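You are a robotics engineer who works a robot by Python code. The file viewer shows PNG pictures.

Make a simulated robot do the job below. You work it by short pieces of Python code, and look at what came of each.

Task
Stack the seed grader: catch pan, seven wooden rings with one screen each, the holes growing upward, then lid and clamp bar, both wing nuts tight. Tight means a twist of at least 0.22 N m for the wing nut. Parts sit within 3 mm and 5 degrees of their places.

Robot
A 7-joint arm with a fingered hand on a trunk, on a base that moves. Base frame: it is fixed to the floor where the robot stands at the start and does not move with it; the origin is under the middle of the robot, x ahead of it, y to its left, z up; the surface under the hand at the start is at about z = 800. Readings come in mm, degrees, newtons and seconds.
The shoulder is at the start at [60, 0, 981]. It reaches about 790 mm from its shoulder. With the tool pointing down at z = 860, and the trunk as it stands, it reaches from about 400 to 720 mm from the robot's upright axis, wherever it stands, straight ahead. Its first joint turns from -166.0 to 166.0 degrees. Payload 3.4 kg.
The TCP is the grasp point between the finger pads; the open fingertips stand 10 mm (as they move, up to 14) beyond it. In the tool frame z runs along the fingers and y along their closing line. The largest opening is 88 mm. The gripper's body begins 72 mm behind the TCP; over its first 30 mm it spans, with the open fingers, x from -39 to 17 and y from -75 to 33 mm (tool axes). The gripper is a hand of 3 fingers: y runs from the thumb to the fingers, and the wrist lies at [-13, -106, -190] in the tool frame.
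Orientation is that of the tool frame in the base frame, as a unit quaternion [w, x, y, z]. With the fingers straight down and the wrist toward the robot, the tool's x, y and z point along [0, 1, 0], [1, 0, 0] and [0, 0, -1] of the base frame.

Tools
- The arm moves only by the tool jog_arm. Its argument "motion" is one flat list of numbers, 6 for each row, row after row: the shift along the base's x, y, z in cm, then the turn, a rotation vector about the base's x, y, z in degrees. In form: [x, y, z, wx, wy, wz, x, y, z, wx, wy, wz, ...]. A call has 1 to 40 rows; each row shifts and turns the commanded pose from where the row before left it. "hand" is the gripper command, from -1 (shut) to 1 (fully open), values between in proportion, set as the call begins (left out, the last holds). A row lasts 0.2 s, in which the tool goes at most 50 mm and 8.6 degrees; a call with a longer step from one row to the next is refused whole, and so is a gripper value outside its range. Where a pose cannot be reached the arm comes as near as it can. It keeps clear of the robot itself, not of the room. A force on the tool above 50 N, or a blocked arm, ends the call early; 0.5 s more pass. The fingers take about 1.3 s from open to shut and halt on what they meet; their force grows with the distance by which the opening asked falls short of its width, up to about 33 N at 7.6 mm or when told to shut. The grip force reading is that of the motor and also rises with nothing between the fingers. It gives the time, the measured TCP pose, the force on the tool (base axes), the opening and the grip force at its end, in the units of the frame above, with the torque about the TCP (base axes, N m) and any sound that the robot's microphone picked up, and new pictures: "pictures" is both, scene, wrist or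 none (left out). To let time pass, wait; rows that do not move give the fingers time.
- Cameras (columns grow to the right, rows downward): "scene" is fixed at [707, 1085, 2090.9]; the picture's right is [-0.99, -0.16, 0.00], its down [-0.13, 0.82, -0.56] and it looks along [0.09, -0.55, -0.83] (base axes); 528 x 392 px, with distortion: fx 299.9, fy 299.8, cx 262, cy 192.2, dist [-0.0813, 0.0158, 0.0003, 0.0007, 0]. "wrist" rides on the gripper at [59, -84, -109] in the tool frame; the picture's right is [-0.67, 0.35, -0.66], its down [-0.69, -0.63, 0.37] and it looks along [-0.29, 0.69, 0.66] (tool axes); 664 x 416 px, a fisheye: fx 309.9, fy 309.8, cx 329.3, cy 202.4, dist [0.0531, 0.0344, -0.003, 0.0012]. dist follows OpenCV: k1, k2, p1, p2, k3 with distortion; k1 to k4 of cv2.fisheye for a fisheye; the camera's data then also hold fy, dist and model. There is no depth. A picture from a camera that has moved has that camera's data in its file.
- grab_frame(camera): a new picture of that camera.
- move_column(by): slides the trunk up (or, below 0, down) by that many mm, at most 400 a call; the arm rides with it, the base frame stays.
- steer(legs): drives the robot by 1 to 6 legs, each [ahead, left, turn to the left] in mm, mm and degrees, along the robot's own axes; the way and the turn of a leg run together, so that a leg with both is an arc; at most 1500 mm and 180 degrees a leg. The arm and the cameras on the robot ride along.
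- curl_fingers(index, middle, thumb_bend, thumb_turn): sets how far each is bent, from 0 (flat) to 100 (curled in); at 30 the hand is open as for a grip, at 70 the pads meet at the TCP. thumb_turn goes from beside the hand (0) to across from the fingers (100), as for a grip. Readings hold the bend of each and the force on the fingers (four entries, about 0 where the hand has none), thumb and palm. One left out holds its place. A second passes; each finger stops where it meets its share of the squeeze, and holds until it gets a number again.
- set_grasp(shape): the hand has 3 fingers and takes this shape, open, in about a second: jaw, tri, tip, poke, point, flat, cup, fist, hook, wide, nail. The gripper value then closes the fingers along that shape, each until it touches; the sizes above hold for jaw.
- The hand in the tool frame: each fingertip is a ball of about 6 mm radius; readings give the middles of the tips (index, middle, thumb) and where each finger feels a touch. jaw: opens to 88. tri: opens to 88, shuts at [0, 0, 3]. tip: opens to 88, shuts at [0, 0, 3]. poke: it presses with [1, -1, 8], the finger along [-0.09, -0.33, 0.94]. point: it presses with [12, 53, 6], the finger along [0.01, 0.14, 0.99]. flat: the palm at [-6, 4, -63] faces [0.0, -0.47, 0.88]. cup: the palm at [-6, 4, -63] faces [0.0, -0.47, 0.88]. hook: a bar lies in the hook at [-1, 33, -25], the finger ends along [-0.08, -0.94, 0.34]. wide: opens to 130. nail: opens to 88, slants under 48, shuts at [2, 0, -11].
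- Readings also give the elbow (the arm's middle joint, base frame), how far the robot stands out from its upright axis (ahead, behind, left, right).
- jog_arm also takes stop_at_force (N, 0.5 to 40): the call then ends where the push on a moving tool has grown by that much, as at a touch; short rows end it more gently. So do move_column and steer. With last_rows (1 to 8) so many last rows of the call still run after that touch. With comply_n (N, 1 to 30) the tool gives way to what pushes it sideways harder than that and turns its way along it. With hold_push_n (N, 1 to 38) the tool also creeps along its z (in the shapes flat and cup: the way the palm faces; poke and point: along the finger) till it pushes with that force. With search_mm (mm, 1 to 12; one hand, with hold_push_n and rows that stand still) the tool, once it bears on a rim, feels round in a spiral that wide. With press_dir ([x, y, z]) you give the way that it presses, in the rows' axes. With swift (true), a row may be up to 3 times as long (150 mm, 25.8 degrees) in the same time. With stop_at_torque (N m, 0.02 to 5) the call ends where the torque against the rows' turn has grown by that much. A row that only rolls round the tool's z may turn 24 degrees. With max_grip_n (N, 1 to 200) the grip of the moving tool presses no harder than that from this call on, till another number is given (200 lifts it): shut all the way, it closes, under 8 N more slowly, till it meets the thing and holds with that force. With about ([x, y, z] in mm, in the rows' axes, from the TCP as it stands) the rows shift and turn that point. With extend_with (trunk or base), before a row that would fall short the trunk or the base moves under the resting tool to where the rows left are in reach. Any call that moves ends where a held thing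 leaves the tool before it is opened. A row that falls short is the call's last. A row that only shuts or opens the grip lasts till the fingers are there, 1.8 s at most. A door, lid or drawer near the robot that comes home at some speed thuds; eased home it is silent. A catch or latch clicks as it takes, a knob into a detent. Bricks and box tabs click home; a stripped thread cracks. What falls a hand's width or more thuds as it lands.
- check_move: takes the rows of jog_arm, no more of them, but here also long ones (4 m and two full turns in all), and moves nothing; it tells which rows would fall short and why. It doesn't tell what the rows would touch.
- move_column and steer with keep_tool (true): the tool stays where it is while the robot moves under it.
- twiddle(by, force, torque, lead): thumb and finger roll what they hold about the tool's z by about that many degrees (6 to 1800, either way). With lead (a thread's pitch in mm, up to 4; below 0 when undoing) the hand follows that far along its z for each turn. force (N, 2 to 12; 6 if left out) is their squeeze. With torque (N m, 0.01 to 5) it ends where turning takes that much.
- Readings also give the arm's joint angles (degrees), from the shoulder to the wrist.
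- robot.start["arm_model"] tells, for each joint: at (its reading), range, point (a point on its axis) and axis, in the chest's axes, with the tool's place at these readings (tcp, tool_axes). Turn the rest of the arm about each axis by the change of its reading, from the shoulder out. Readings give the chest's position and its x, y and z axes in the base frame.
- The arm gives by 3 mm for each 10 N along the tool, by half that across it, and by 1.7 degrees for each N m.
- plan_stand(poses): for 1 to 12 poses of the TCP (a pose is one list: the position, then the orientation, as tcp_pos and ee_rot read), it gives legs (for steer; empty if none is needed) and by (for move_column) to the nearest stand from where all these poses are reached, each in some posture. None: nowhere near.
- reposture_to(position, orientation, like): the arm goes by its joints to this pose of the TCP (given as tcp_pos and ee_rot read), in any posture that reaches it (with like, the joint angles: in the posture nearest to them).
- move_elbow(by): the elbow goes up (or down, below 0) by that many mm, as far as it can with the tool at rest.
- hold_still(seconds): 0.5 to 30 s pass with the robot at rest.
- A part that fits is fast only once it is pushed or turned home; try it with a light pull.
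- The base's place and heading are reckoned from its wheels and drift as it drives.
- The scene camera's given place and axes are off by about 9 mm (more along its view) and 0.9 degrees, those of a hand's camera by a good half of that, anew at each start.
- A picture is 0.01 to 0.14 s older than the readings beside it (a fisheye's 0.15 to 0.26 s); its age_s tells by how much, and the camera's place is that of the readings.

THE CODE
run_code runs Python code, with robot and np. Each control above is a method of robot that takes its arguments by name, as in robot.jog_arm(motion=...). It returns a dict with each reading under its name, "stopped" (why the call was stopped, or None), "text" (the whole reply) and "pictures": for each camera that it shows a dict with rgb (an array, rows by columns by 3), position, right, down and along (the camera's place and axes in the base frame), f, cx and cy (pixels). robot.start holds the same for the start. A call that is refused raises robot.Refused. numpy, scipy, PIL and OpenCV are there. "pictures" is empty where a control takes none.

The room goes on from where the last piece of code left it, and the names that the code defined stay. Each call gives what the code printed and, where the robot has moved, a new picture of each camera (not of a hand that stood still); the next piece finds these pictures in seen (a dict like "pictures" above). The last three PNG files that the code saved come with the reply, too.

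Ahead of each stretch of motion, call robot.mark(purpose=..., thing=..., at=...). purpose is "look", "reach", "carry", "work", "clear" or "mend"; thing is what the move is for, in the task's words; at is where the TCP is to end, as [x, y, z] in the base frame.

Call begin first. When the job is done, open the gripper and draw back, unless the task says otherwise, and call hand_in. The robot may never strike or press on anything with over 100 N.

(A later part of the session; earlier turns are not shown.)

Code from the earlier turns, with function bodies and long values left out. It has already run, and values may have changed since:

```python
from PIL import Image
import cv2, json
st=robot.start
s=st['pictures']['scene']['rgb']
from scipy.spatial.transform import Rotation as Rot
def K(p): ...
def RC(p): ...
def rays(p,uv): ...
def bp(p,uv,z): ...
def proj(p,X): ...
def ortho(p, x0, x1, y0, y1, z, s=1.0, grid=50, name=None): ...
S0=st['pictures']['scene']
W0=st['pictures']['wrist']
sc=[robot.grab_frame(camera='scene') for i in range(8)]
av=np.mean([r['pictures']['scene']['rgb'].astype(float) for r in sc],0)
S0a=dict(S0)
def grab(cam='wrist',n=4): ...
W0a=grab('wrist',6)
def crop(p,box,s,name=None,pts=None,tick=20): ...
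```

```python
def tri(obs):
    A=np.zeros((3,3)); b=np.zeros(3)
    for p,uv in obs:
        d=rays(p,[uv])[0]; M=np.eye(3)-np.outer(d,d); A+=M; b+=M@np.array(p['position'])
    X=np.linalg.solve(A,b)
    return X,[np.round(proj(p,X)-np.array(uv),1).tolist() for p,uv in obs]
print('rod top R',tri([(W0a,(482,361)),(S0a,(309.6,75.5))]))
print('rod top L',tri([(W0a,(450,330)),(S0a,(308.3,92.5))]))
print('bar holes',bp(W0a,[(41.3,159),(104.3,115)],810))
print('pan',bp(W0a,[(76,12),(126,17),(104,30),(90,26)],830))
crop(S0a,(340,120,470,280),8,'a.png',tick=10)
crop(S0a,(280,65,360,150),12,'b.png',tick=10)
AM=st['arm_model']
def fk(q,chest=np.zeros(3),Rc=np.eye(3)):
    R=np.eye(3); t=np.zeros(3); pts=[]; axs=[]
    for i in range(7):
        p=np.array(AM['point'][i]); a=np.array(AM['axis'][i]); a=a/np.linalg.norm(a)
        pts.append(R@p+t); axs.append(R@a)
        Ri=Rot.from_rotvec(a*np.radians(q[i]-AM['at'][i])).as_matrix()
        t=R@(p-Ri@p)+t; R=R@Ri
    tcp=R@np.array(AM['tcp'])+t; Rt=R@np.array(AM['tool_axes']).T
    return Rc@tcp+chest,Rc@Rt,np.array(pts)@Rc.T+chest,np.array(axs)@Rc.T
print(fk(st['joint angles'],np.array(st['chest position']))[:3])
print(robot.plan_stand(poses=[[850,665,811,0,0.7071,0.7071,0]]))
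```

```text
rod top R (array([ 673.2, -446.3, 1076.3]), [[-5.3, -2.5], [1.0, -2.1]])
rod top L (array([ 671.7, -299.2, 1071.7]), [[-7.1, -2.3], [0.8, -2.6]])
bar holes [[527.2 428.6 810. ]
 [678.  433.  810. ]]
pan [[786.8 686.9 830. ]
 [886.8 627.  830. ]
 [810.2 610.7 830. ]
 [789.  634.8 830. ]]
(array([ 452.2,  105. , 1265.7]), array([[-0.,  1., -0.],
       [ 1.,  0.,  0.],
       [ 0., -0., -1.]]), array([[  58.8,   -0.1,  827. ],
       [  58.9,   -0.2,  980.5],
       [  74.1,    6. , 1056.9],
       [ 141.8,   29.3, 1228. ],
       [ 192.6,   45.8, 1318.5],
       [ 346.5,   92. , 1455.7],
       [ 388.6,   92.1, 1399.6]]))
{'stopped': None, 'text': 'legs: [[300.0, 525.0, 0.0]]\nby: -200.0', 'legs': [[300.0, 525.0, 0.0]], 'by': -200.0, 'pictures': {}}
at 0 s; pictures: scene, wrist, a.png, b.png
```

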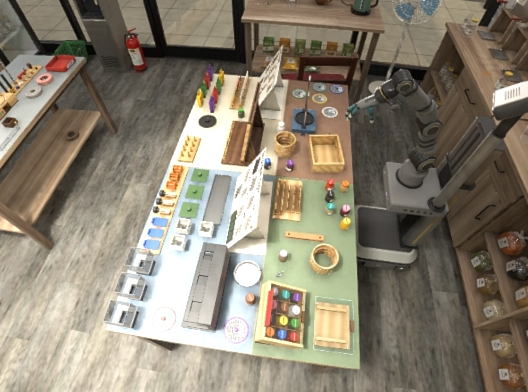

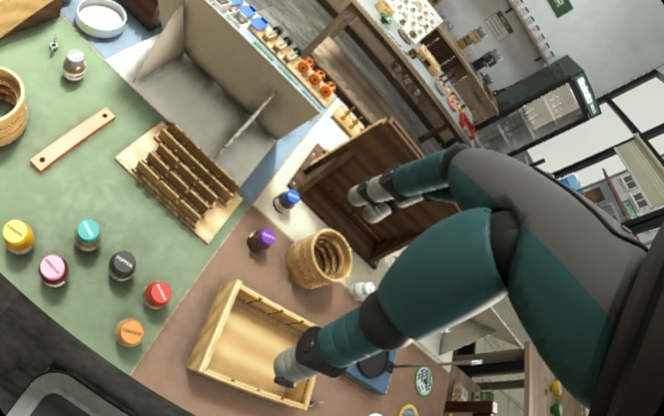

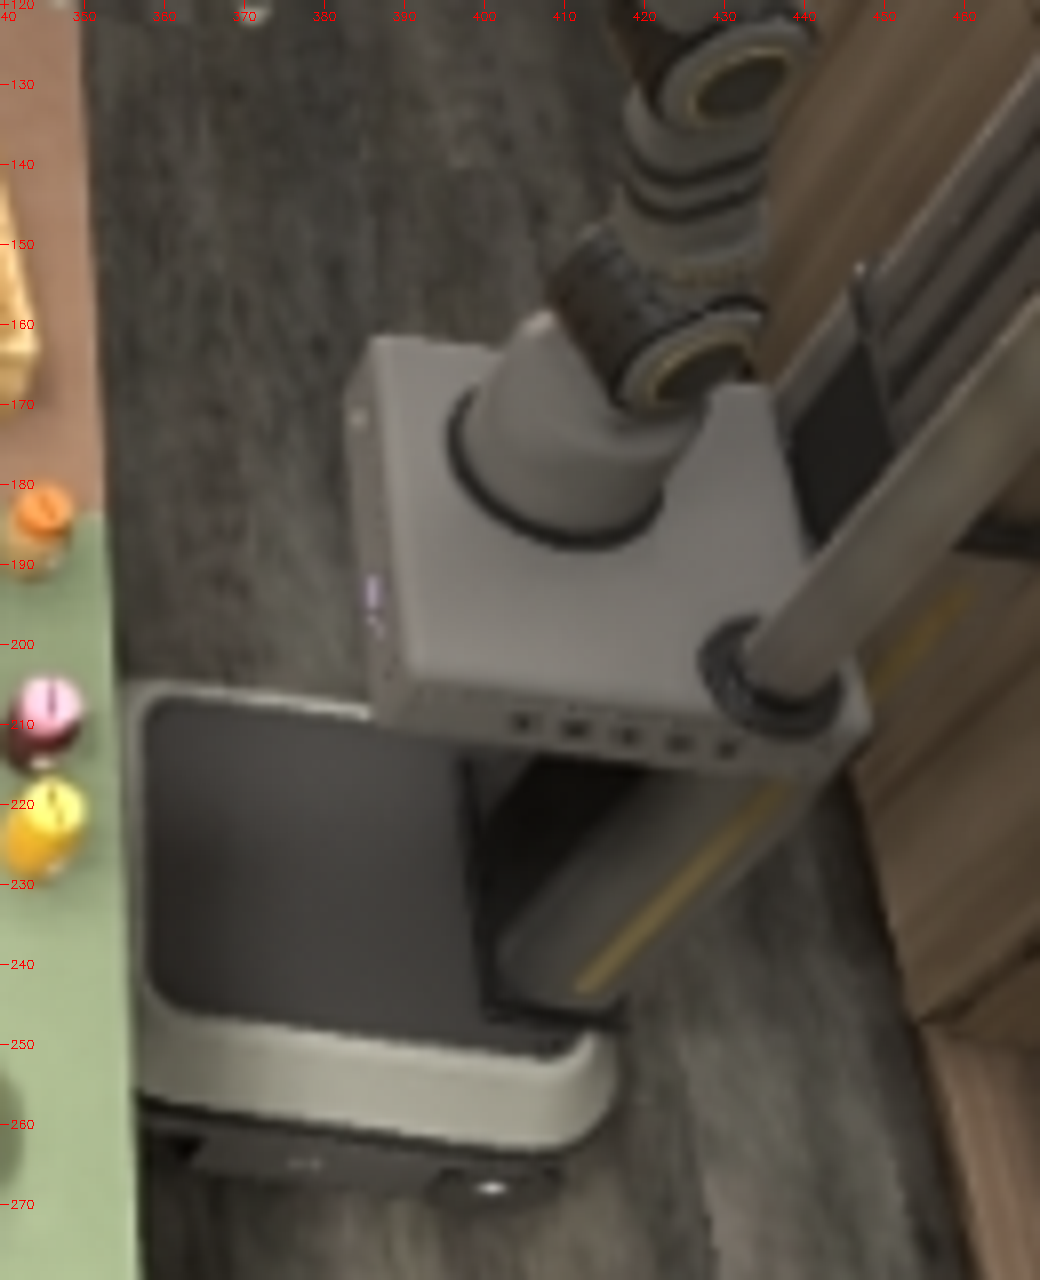

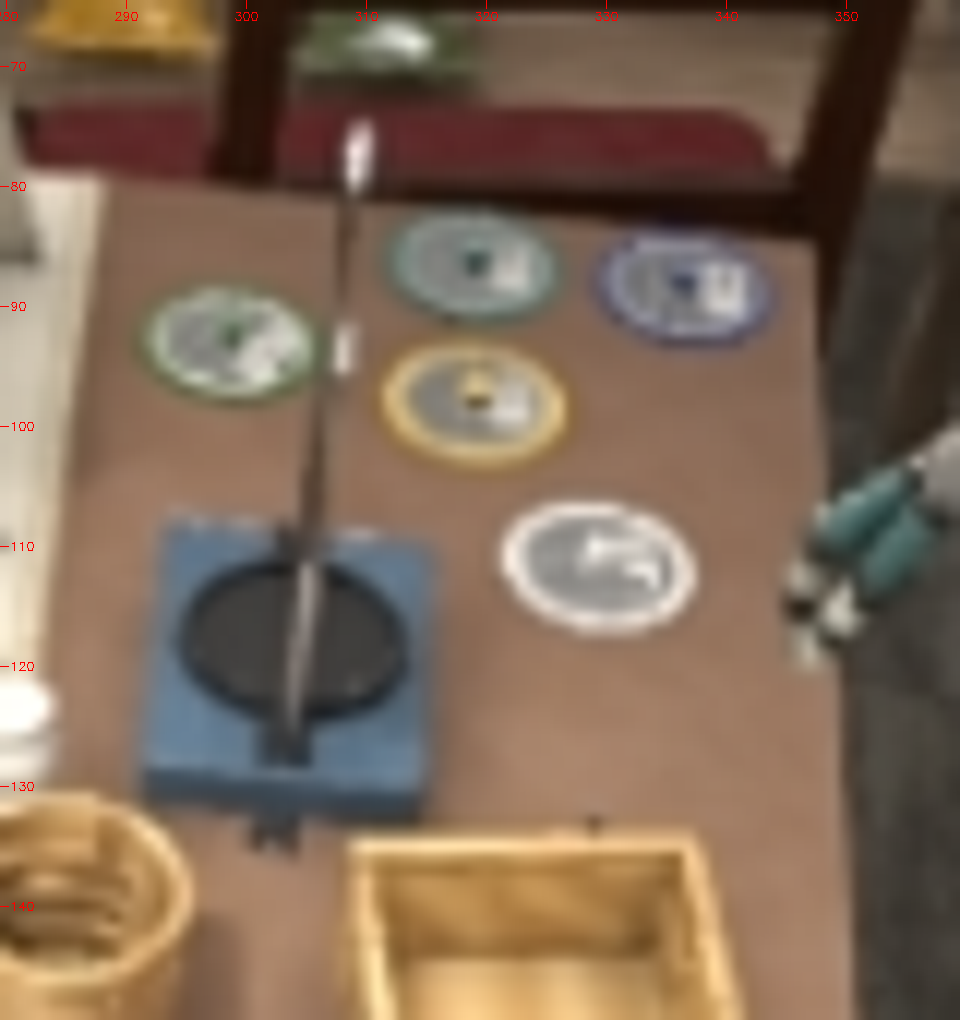

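```python
LOG=[]
def show(r,keys=('time_s','tcp_pos','ee_rot','contact_force','torque','grip_width','grasp_force','robot x, y, heading','joint angles','trunk travel left (down, up)','stopped')):
    print(' | '.join(f"{k}={r.get(k)}" for k in keys))
cur=st
def upd(r):
    global cur
    cur=r; LOG.append({k:v for k,v in r.items() if k!='pictures'}); return r
def q2R(q): return Rot.from_quat([q[1],q[2],q[3],q[0]]).as_matrix()
def pose(r=None):
    r=r or cur
    return np.array(r['tcp_pos'],float),q2R(r['ee_rot'])
PICS={}
def snap(name,n=4):
    p=grab('wrist',n); p['rd']={k:v for k,v in cur.items() if k!='pictures'}; PICS[name]=p; return p
W0a['rd']={k:v for k,v in st.items() if k!='pictures'}; PICS['W0']=W0a
robot.mark(purpose='reach',thing='catch pan',at=[835,660,815])
r=upd(robot.steer(legs=[[115,610,0]])); print(r['text'])
P=snap('p1')
Image.fromarray(P['rgb']).resize((1660,1040),Image.BICUBIC).save('a.png')
ortho(P,350,1150,300,1100,800,1.5,50,'b.png')
```

```text
time_s: 3.7
tcp_pos: [567.3, 718.0, 1265.2]
ee_rot: [0.0, 0.702, 0.713, 0.0]
contact_force: [0.5, 0.3, -0.2]
torque: [-0.02, -0.02, 0.0]
grip_width: 88.0
grasp_force: 0.0
shape: jaw
bend: [30.0, 30.0, 30.0, 97.0]
finger forces: [0.1, 0.0, 0.0, 0.0, 0.1, 0.0]
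fingertips: [[4.5, 48.8, 1.1], [-9.1, 50.2, 3.2], [-0.2, -50.4, 0.7]]
joint angles: [-22.4, 12.1, -7.0, 37.5, -8.1, 94.6, 12.7]
elbow: [256.7, 638.8, 1229.9]
trunk travel left (down, up): [-454.0, 136.0]
robot x, y, heading: [115.7, 602.9, 0.8]
stands out: [517.0, 259.0, 277.0, 277.0]
chest position: [114.6, 605.9, 980.3]
chest axes: [[0.9999, 0.0134, 0.0004], [-0.0134, 0.9999, -0.0008], [-0.0004, 0.0008, 1.0]]
at 4 s; pictures: scene, wrist, a.png, b.png
```

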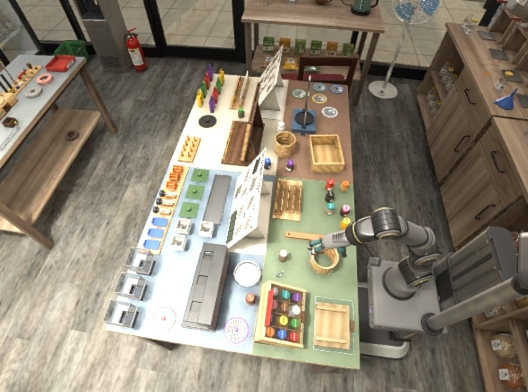

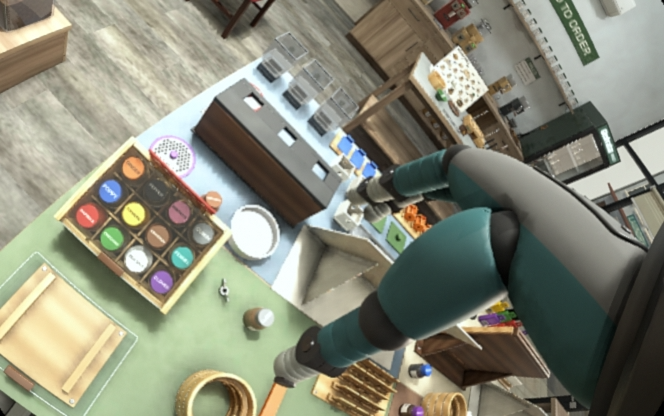

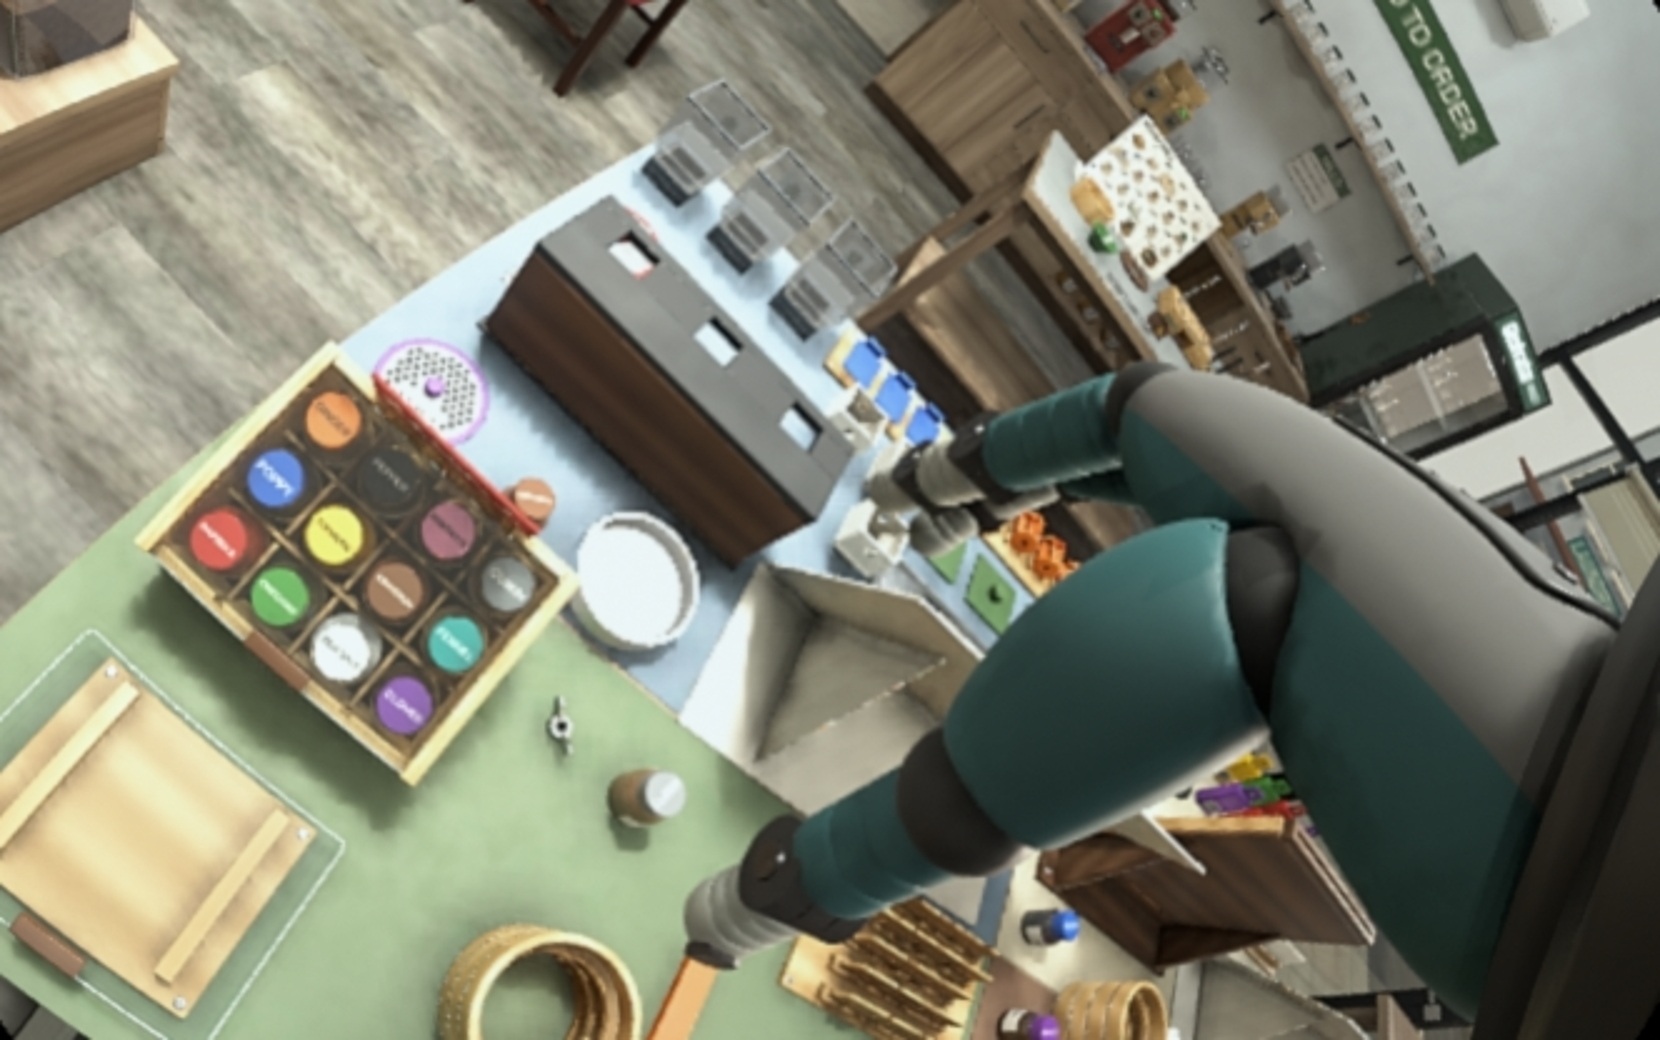

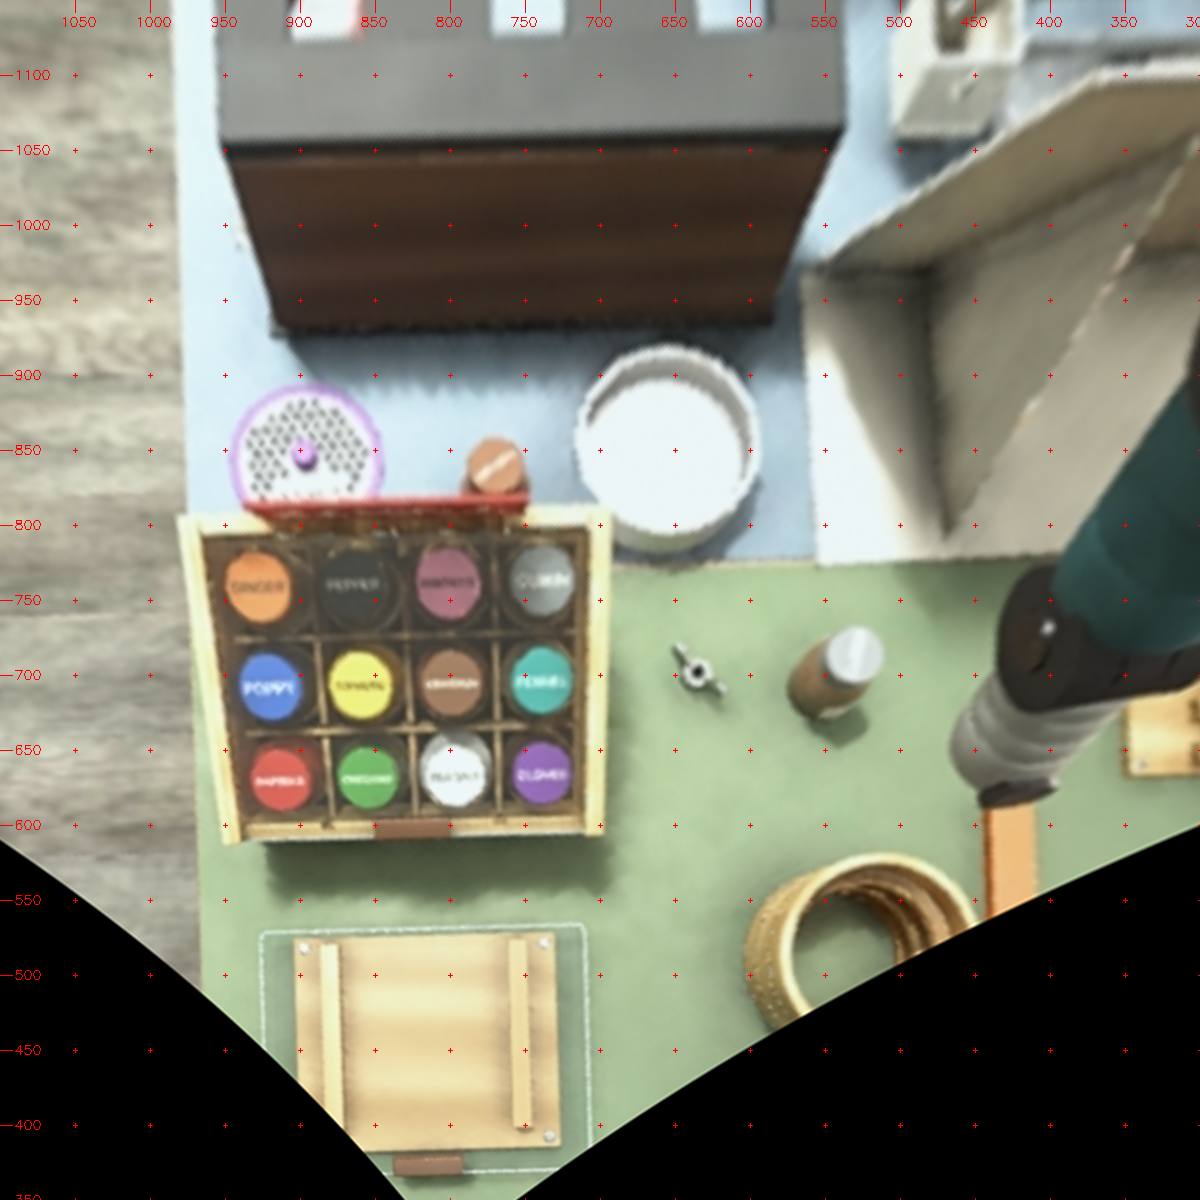

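```python
S1=grab('scene',6)
crop(PICS['p1'],(40,80,420,400),4,'a.png')
crop(S1,(190,210,370,370),8,'b.png',tick=10)
ortho(PICS['p1'],-500,3000,200,3200,0,0.4,200,'c.png');
```

```text
at 4 s; pictures: a.png, b.png, c.png
```

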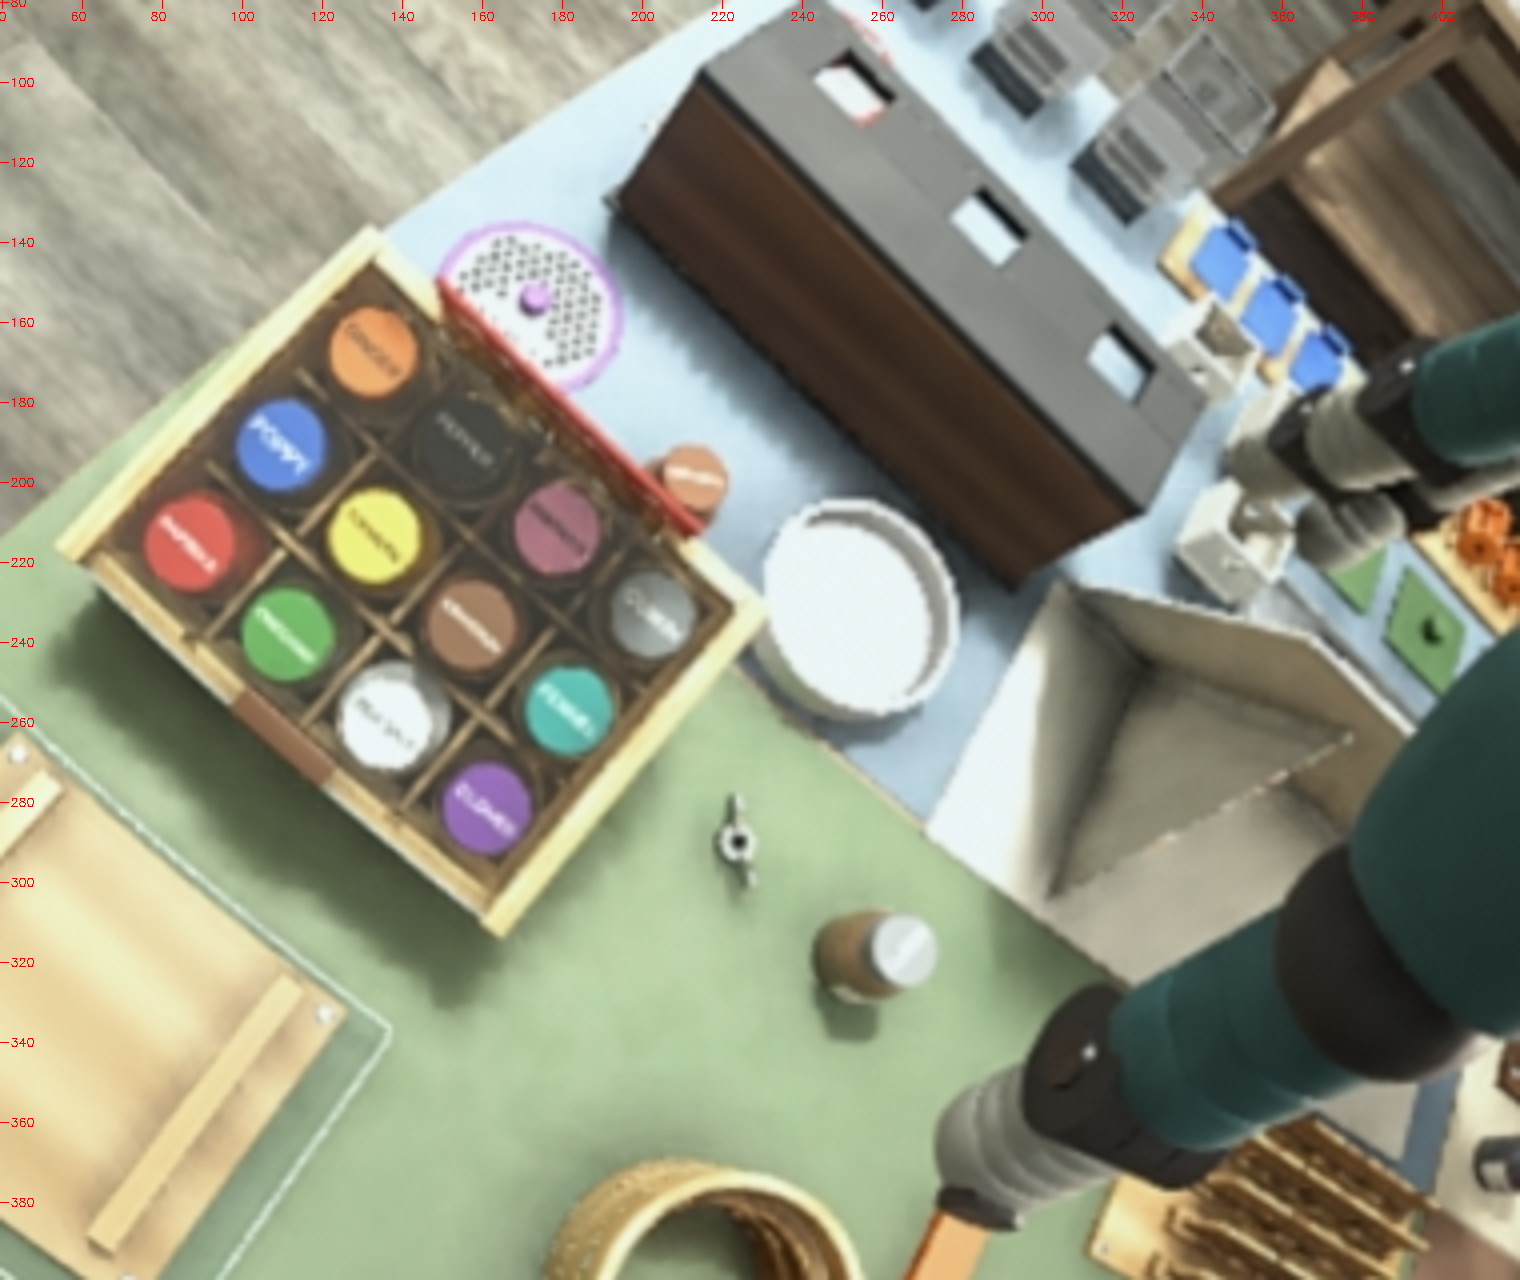

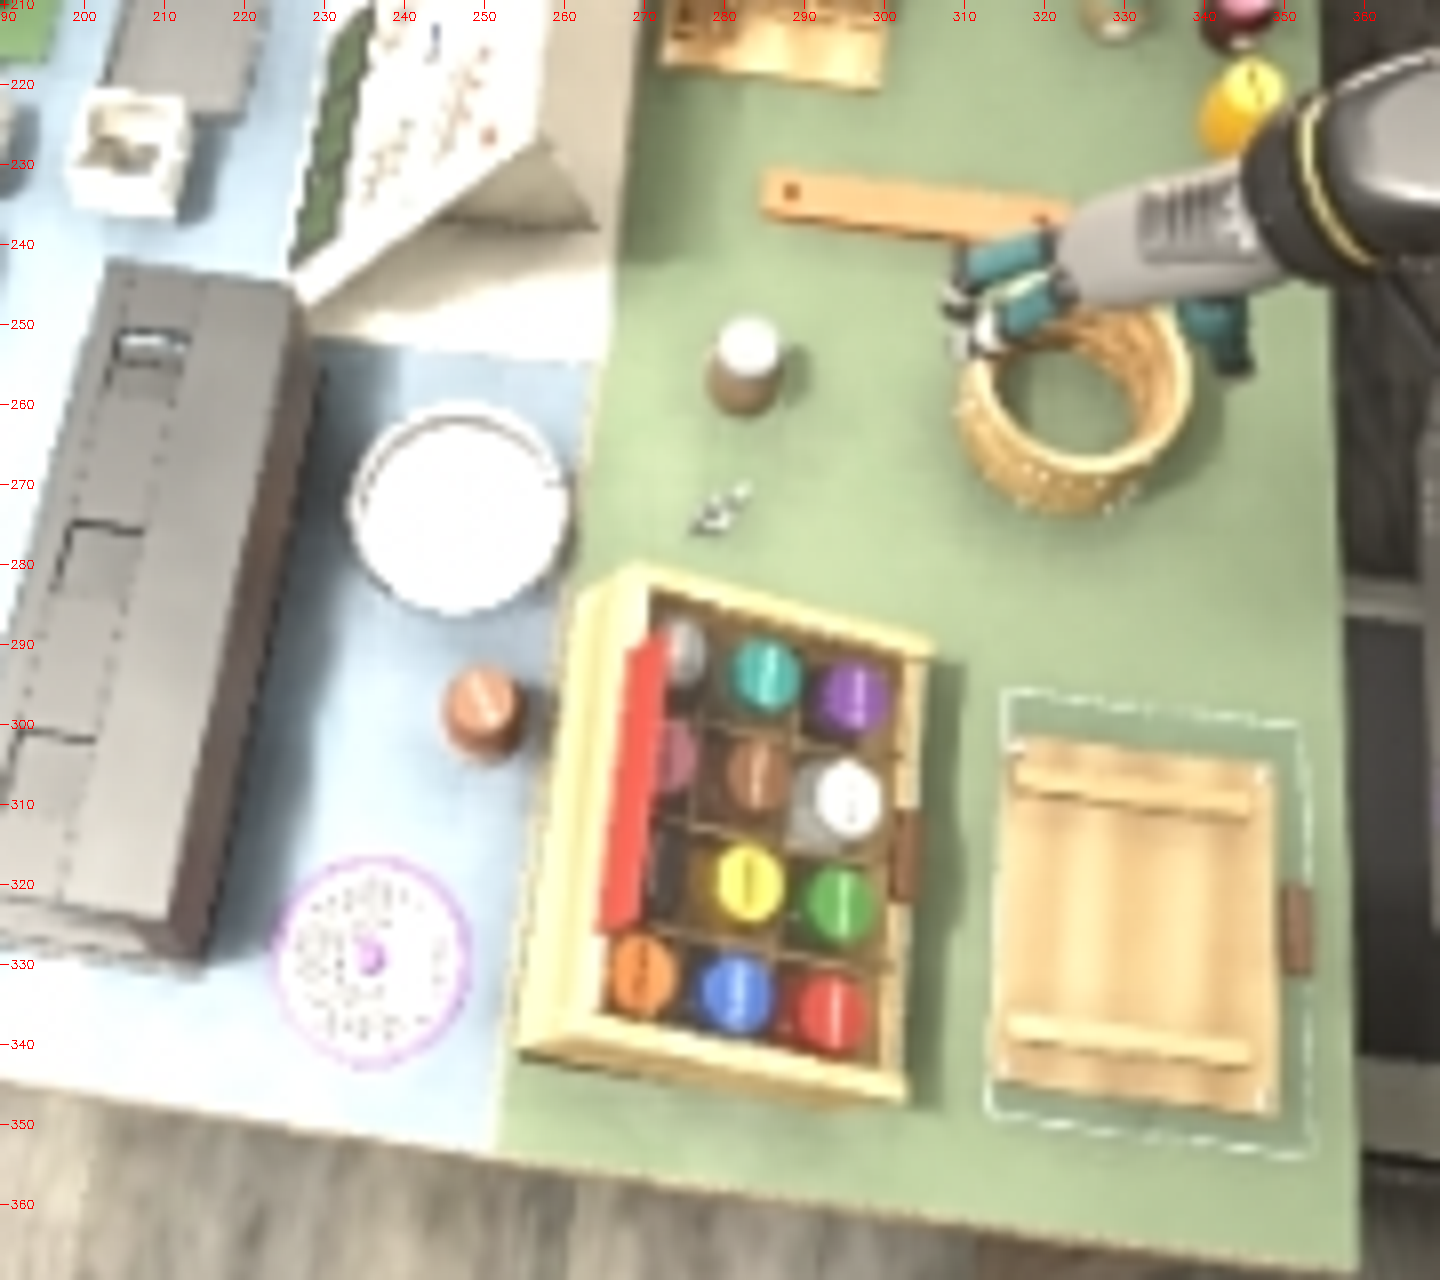

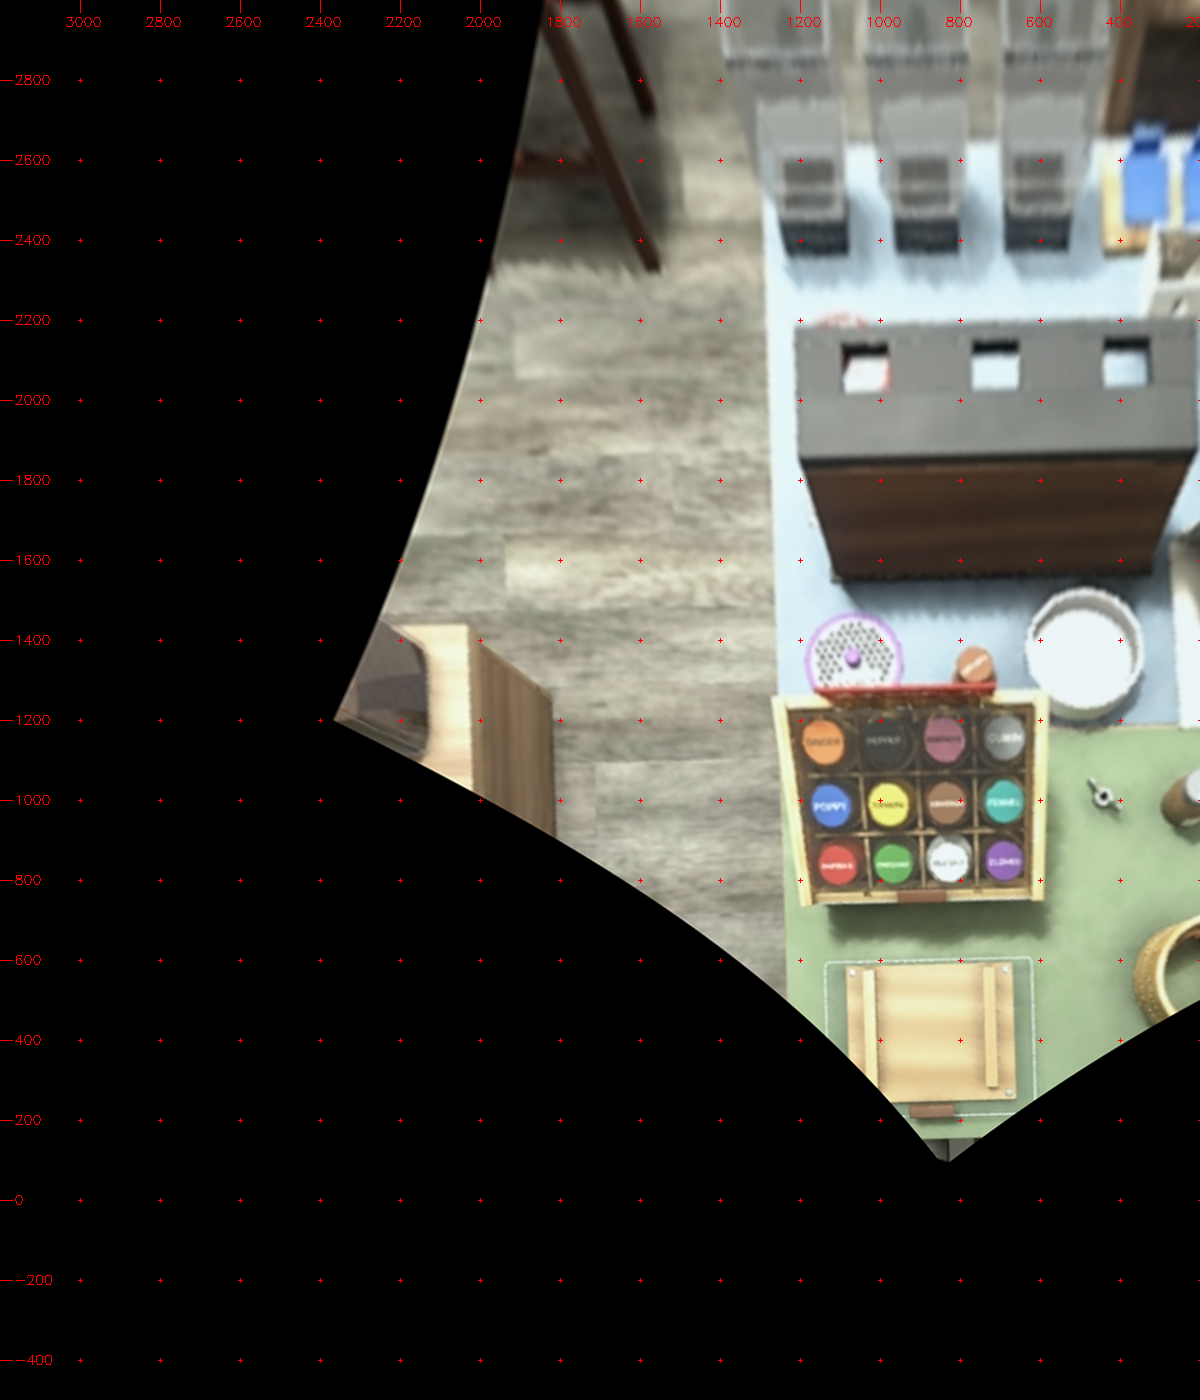

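```python
from scipy.optimize import least_squares
P1=PICS['p1']
def adj(p,x):
    q=dict(p); R=Rot.from_rotvec(np.radians(x[:3])).as_matrix()@RC(p)
    q['right'],q['down'],q['along']=R.T; q['position']=np.array(p['position'])+x[3:6]; return q
cor=[(bp(P1,(173.2,154.5),815),(235.5,328.8)),(bp(P1,(224,289.5),812),(279,273.5)),(bp(P1,(271,287),801),(264.8,254.3)),
     (bp(P1,(137.5,336.5),815),(314.3,295.6)),(bp(W0a,(41.3,159),810),(319.6,236.5)),(bp(W0a,(104.3,115),810),(288.3,233.3)),
     (bp(W0a,(114,157),806),(299.5,220.8)),(bp(W0a,(132,374.5),800),(352.2,183.8)),(bp(W0a,(425,380),803),(298.3,93)),(bp(W0a,(383.5,394),800),(315,111.5))][:9]
X=np.array([c[0] for c in cor]); U=np.array([c[1] for c in cor])
f=lambda x:np.r_[(proj(adj(S1,x),X)-U).ravel()/0.7,x[:3]/0.9,x[3:]/9]
SX=least_squares(f,np.zeros(6)).x; print(SX*10,np.round(proj(adj(S1,SX),X)-U,1).tolist())
SC=adj(S1,SX)
for n,a,b in [('box back right top',(231,231),(268.7,280)),('box back left top',(133,136),(264,339)),('box front right',(164.5,314),(305.5,289.5)),('header right',(215,212),(272.5,288)),('header left',(149,149),(268.5,325.5)),('housing near right',(325,207),(226,245)),('housing near left',(214,97),(210,324)),('jar cap',(265.5,316.5),(283,252.5)),('jar2 cap',(213,199),(250,297))]:
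    print(n,tri([(P1,a),(SC,b)]))
print('board top left',tri([(SC,(256.5,227.5)),(P1,(400,268))]))
for z in (950,1000,1050,1100): print(z,bp(SC,(256.5,227.5),z),proj(P1,bp(SC,(256.5,227.5),z)))
print('rod top R',tri([(W0a,(482,361)),(SC,(309.6,74.8))]))
print('rod top L',tri([(W0a,(450,330)),(SC,(308.3,91.5))]))
```

```text
[ -6.9   2.8  -1.1  -0.4 152.1  69.4] [[0.5, -0.2], [-0.5, 0.2], [-0.6, 0.3], [0.6, 0.5], [0.0, 0.5], [-0.2, 0.1], [-0.5, -0.5], [0.1, -0.5], [0.5, -0.5]]
box back right top (array([733.7, 714.7, 935.7]), [[0.1, 0.0], [0.0, 0.0]])
box back left top (array([721.3, 930.3, 946.3]), [[-2.6, -0.3], [-0.6, -1.0]])
box front right (array([580. , 707.5, 866.9]), [[-0.2, -0.0], [-0.0, -0.1]])
header right (array([714.3, 756.3, 977.2]), [[-0.1, -0.0], [-0.0, -0.0]])
header left (array([710.8, 889.3, 974.9]), [[-1.4, -0.2], [-0.3, -0.5]])
housing near right (array([934.6, 591.6, 928. ]), [[0.1, 0.1], [-0.0, 0.1]])
housing near left (array([922.8, 912.6, 929.5]), [[0.1, 0.0], [0.0, 0.0]])
jar cap (array([691. , 554.8, 856.3]), [[0.0, 0.0], [-0.0, 0.0]])
jar2 cap (array([800.8, 771. , 859.2]), [[-0.4, -0.1], [-0.0, -0.2]])
board top left (array([ 792.8,  536.5, 1091.1]), [[4.7, -7.9], [-16.2, -16.1]])
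950 [818.8 499.2 950. ] [342.5 273.5]
1000 [ 813.9  525.4 1000. ] [351.2 260.7]
1050 [ 809.1  551.5 1050. ] [361.5 245.6]
1100 [ 804.2  577.7 1100. ] [373.7 227.3]
rod top R (array([ 669.4, -453.3, 1085.8]), [[-0.1, -0.1], [0.0, -0.1]])
rod top L (array([ 666.5, -301. , 1084.1]), [[-1.3, -0.4], [0.1, -0.5]])
at 4 s; pictures: none, as the robot has not moved
```

```python
from scipy.interpolate import PchipInterpolator
from scipy.spatial.transform import Slerp
R0=np.array([[0,1,0],[1,0,0],[0,0,-1.]]).T
def Rt(yaw=0,lean=0,side=0):
    # yaw about z; lean>0: fingers point forward (wrist back)
    return Rot.from_euler('z',yaw,degrees=True).as_matrix()@Rot.from_euler('y',-lean,degrees=True).as_matrix()@Rot.from_euler('x',side,degrees=True).as_matrix()@R0
def ypr(R):
    e=Rot.from_matrix(R@R0.T).as_euler('ZYX',degrees=True); return np.array([e[0],-e[1],e[2]])
def rows_for(wps,vmax=40,wmax=7,start=None,ease=True,nmin=1):
    p0,Ra=start or pose()
    Ps=[p0]; Rs=[Ra]
    for w in wps:
        if isinstance(w,tuple) and len(w)==2: Ps.append(np.array(w[0],float)); Rs.append(w[1])
        else: Ps.append(np.array(w,float)); Rs.append(Rs[-1])
    d=[max(np.linalg.norm(Ps[i+1]-Ps[i])/vmax,np.degrees(Rot.from_matrix(Rs[i+1]@Rs[i].T).magnitude())/wmax,1e-3) for i in range(len(Ps)-1)]
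    T=np.r_[0,np.cumsum(d)]
    fp=PchipInterpolator(T,np.array(Ps)) if len(Ps)>2 else (lambda t:np.array([np.interp(t,T,np.array(Ps)[:,k]) for k in range(3)]).T)
    sl=Slerp(T,Rot.from_matrix(np.array(Rs)))
    n=max(nmin,int(np.ceil(T[-1]+(1.3 if ease and T[-1]>1 else 0))))
    while True:
        v=np.ones(n)
        if ease and n>=3: v[0]=.55; v[-1]=.4
        if ease and n>=6: v[-2]=.8
        ts=np.clip(np.r_[0,np.cumsum(v)]/v.sum()*T[-1],0,T[-1])
        pp=fp(ts); rr=sl(ts)
        rows=np.c_[np.diff(pp,axis=0)/10,np.degrees((rr[1:]*rr[:-1].inv()).as_rotvec())]
        if np.linalg.norm(rows[:,:3],axis=1).max()<4.9 and np.linalg.norm(rows[:,3:],axis=1).max()<8.4: return rows
        n+=1
def brief(r):
    p,R=pose(r)
    print(f"t={r['time_s']} p={p} ypl={ypr(R)} F={r['contact_force']} T={r['torque']} w={r['grip_width']} g={r['grasp_force']} stop={r['stopped']}")
def jog(rows,**kw):
    r=upd(robot.jog_arm(motion=[float(round(x,4)) for x in np.array(rows,float).ravel()],**kw)); brief(r); return r
def move(*wps,vmax=40,wmax=7,nmin=1,ease=True,**kw):
    return jog(rows_for(list(wps),vmax,wmax,nmin=nmin,ease=ease),**kw)
def check(*wps):
    rows=rows_for(list(wps)); r=robot.check_move(motion=[float(x) for x in rows.ravel()]); print(r['text']); return r
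def big(p,name='a.png',pts=None): crop(p,(0,0,664,416),2.4,name,pts,tick=40)
Rp=Rt(25,5)
check(([790,645,980],Rp),[842,660,870],[842,660,808])
```

```text
every row is in reach
fingertips at the last pose, as now bent (base frame): [[884.0, 683.0, 811.0], [891.0, 671.0, 810.0], [797.0, 637.0, 804.0]]
at 4 s; pictures: scene, wrist
```

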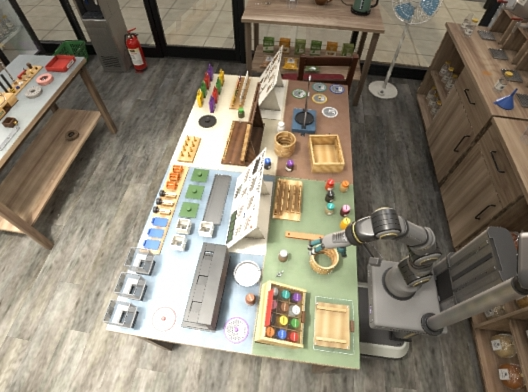

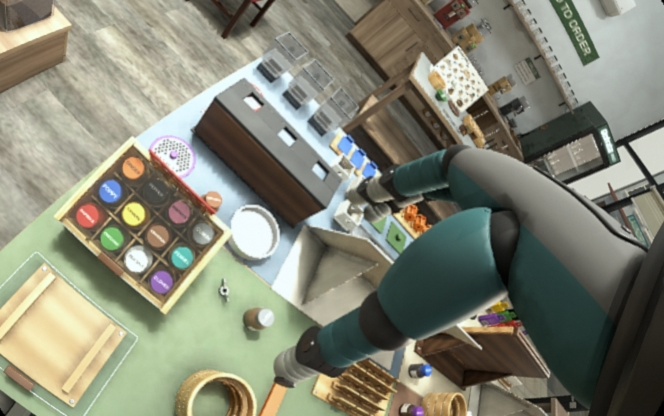

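```python
robot.mark(purpose='reach',thing='catch pan',at=[842,660,810])
r=upd(robot.set_grasp(shape='wide')); print(r['grip_width'],r['fingertips'],r['bend'])
move(([785,650,975],Rp),hand=1)
print(cur['text'])
P=snap('p2'); big(P)
ortho(P,650,1000,540,980,830,3,50,'b.png');
```

```text
128.2 [[5.0, 69.6, -11.2], [-8.8, 69.4, -9.8], [-2.5, -70.0, -12.9]] [13.0, 16.0, 0.0, 100.0]
t=7.4 p=[783.3 649.1 977.1] ypl=[24.9  4.9 -0.2] F=[-0.1, -0.6, -1.0] T=[-0.01, 0.01, -0.04] w=129.9 g=0.1 stop=None
time_s: 7.4
tcp_pos: [783.3, 649.1, 977.1]
ee_rot: [0.024, 0.538, 0.842, 0.035]
contact_force: [-0.1, -0.6, -1.0]
torque: [-0.01, 0.01, -0.04]
grip_width: 129.9
grasp_force: 0.1
shape: wide
bend: [13.0, 15.0, 0.0, 100.0]
finger forces: [0.1, 0.0, 0.0, 0.0, 0.1, 0.0]
fingertips: [[5.5, 70.2, -12.1], [-8.9, 71.2, -12.1], [-0.2, -71.0, -12.4]]
joint angles: [2.9, 39.2, -0.1, 57.8, 24.5, 47.0, -38.1]
elbow: [365.7, 599.7, 1161.1]
joints allow a turn about the tool's z of: [80.0, -30.0]
trunk travel left (down, up): [-454.0, 136.0]
robot x, y, heading: [115.7, 602.8, 0.8]
stands out: [749.0, 259.0, 277.0, 277.0]
chest position: [115.1, 605.5, 980.3]
chest axes: [[0.9999, 0.0134, -0.0001], [-0.0134, 0.9999, -0.0005], [0.0001, 0.0005, 1.0]]
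at 7 s; pictures: scene, wrist, a.png, b.png
```

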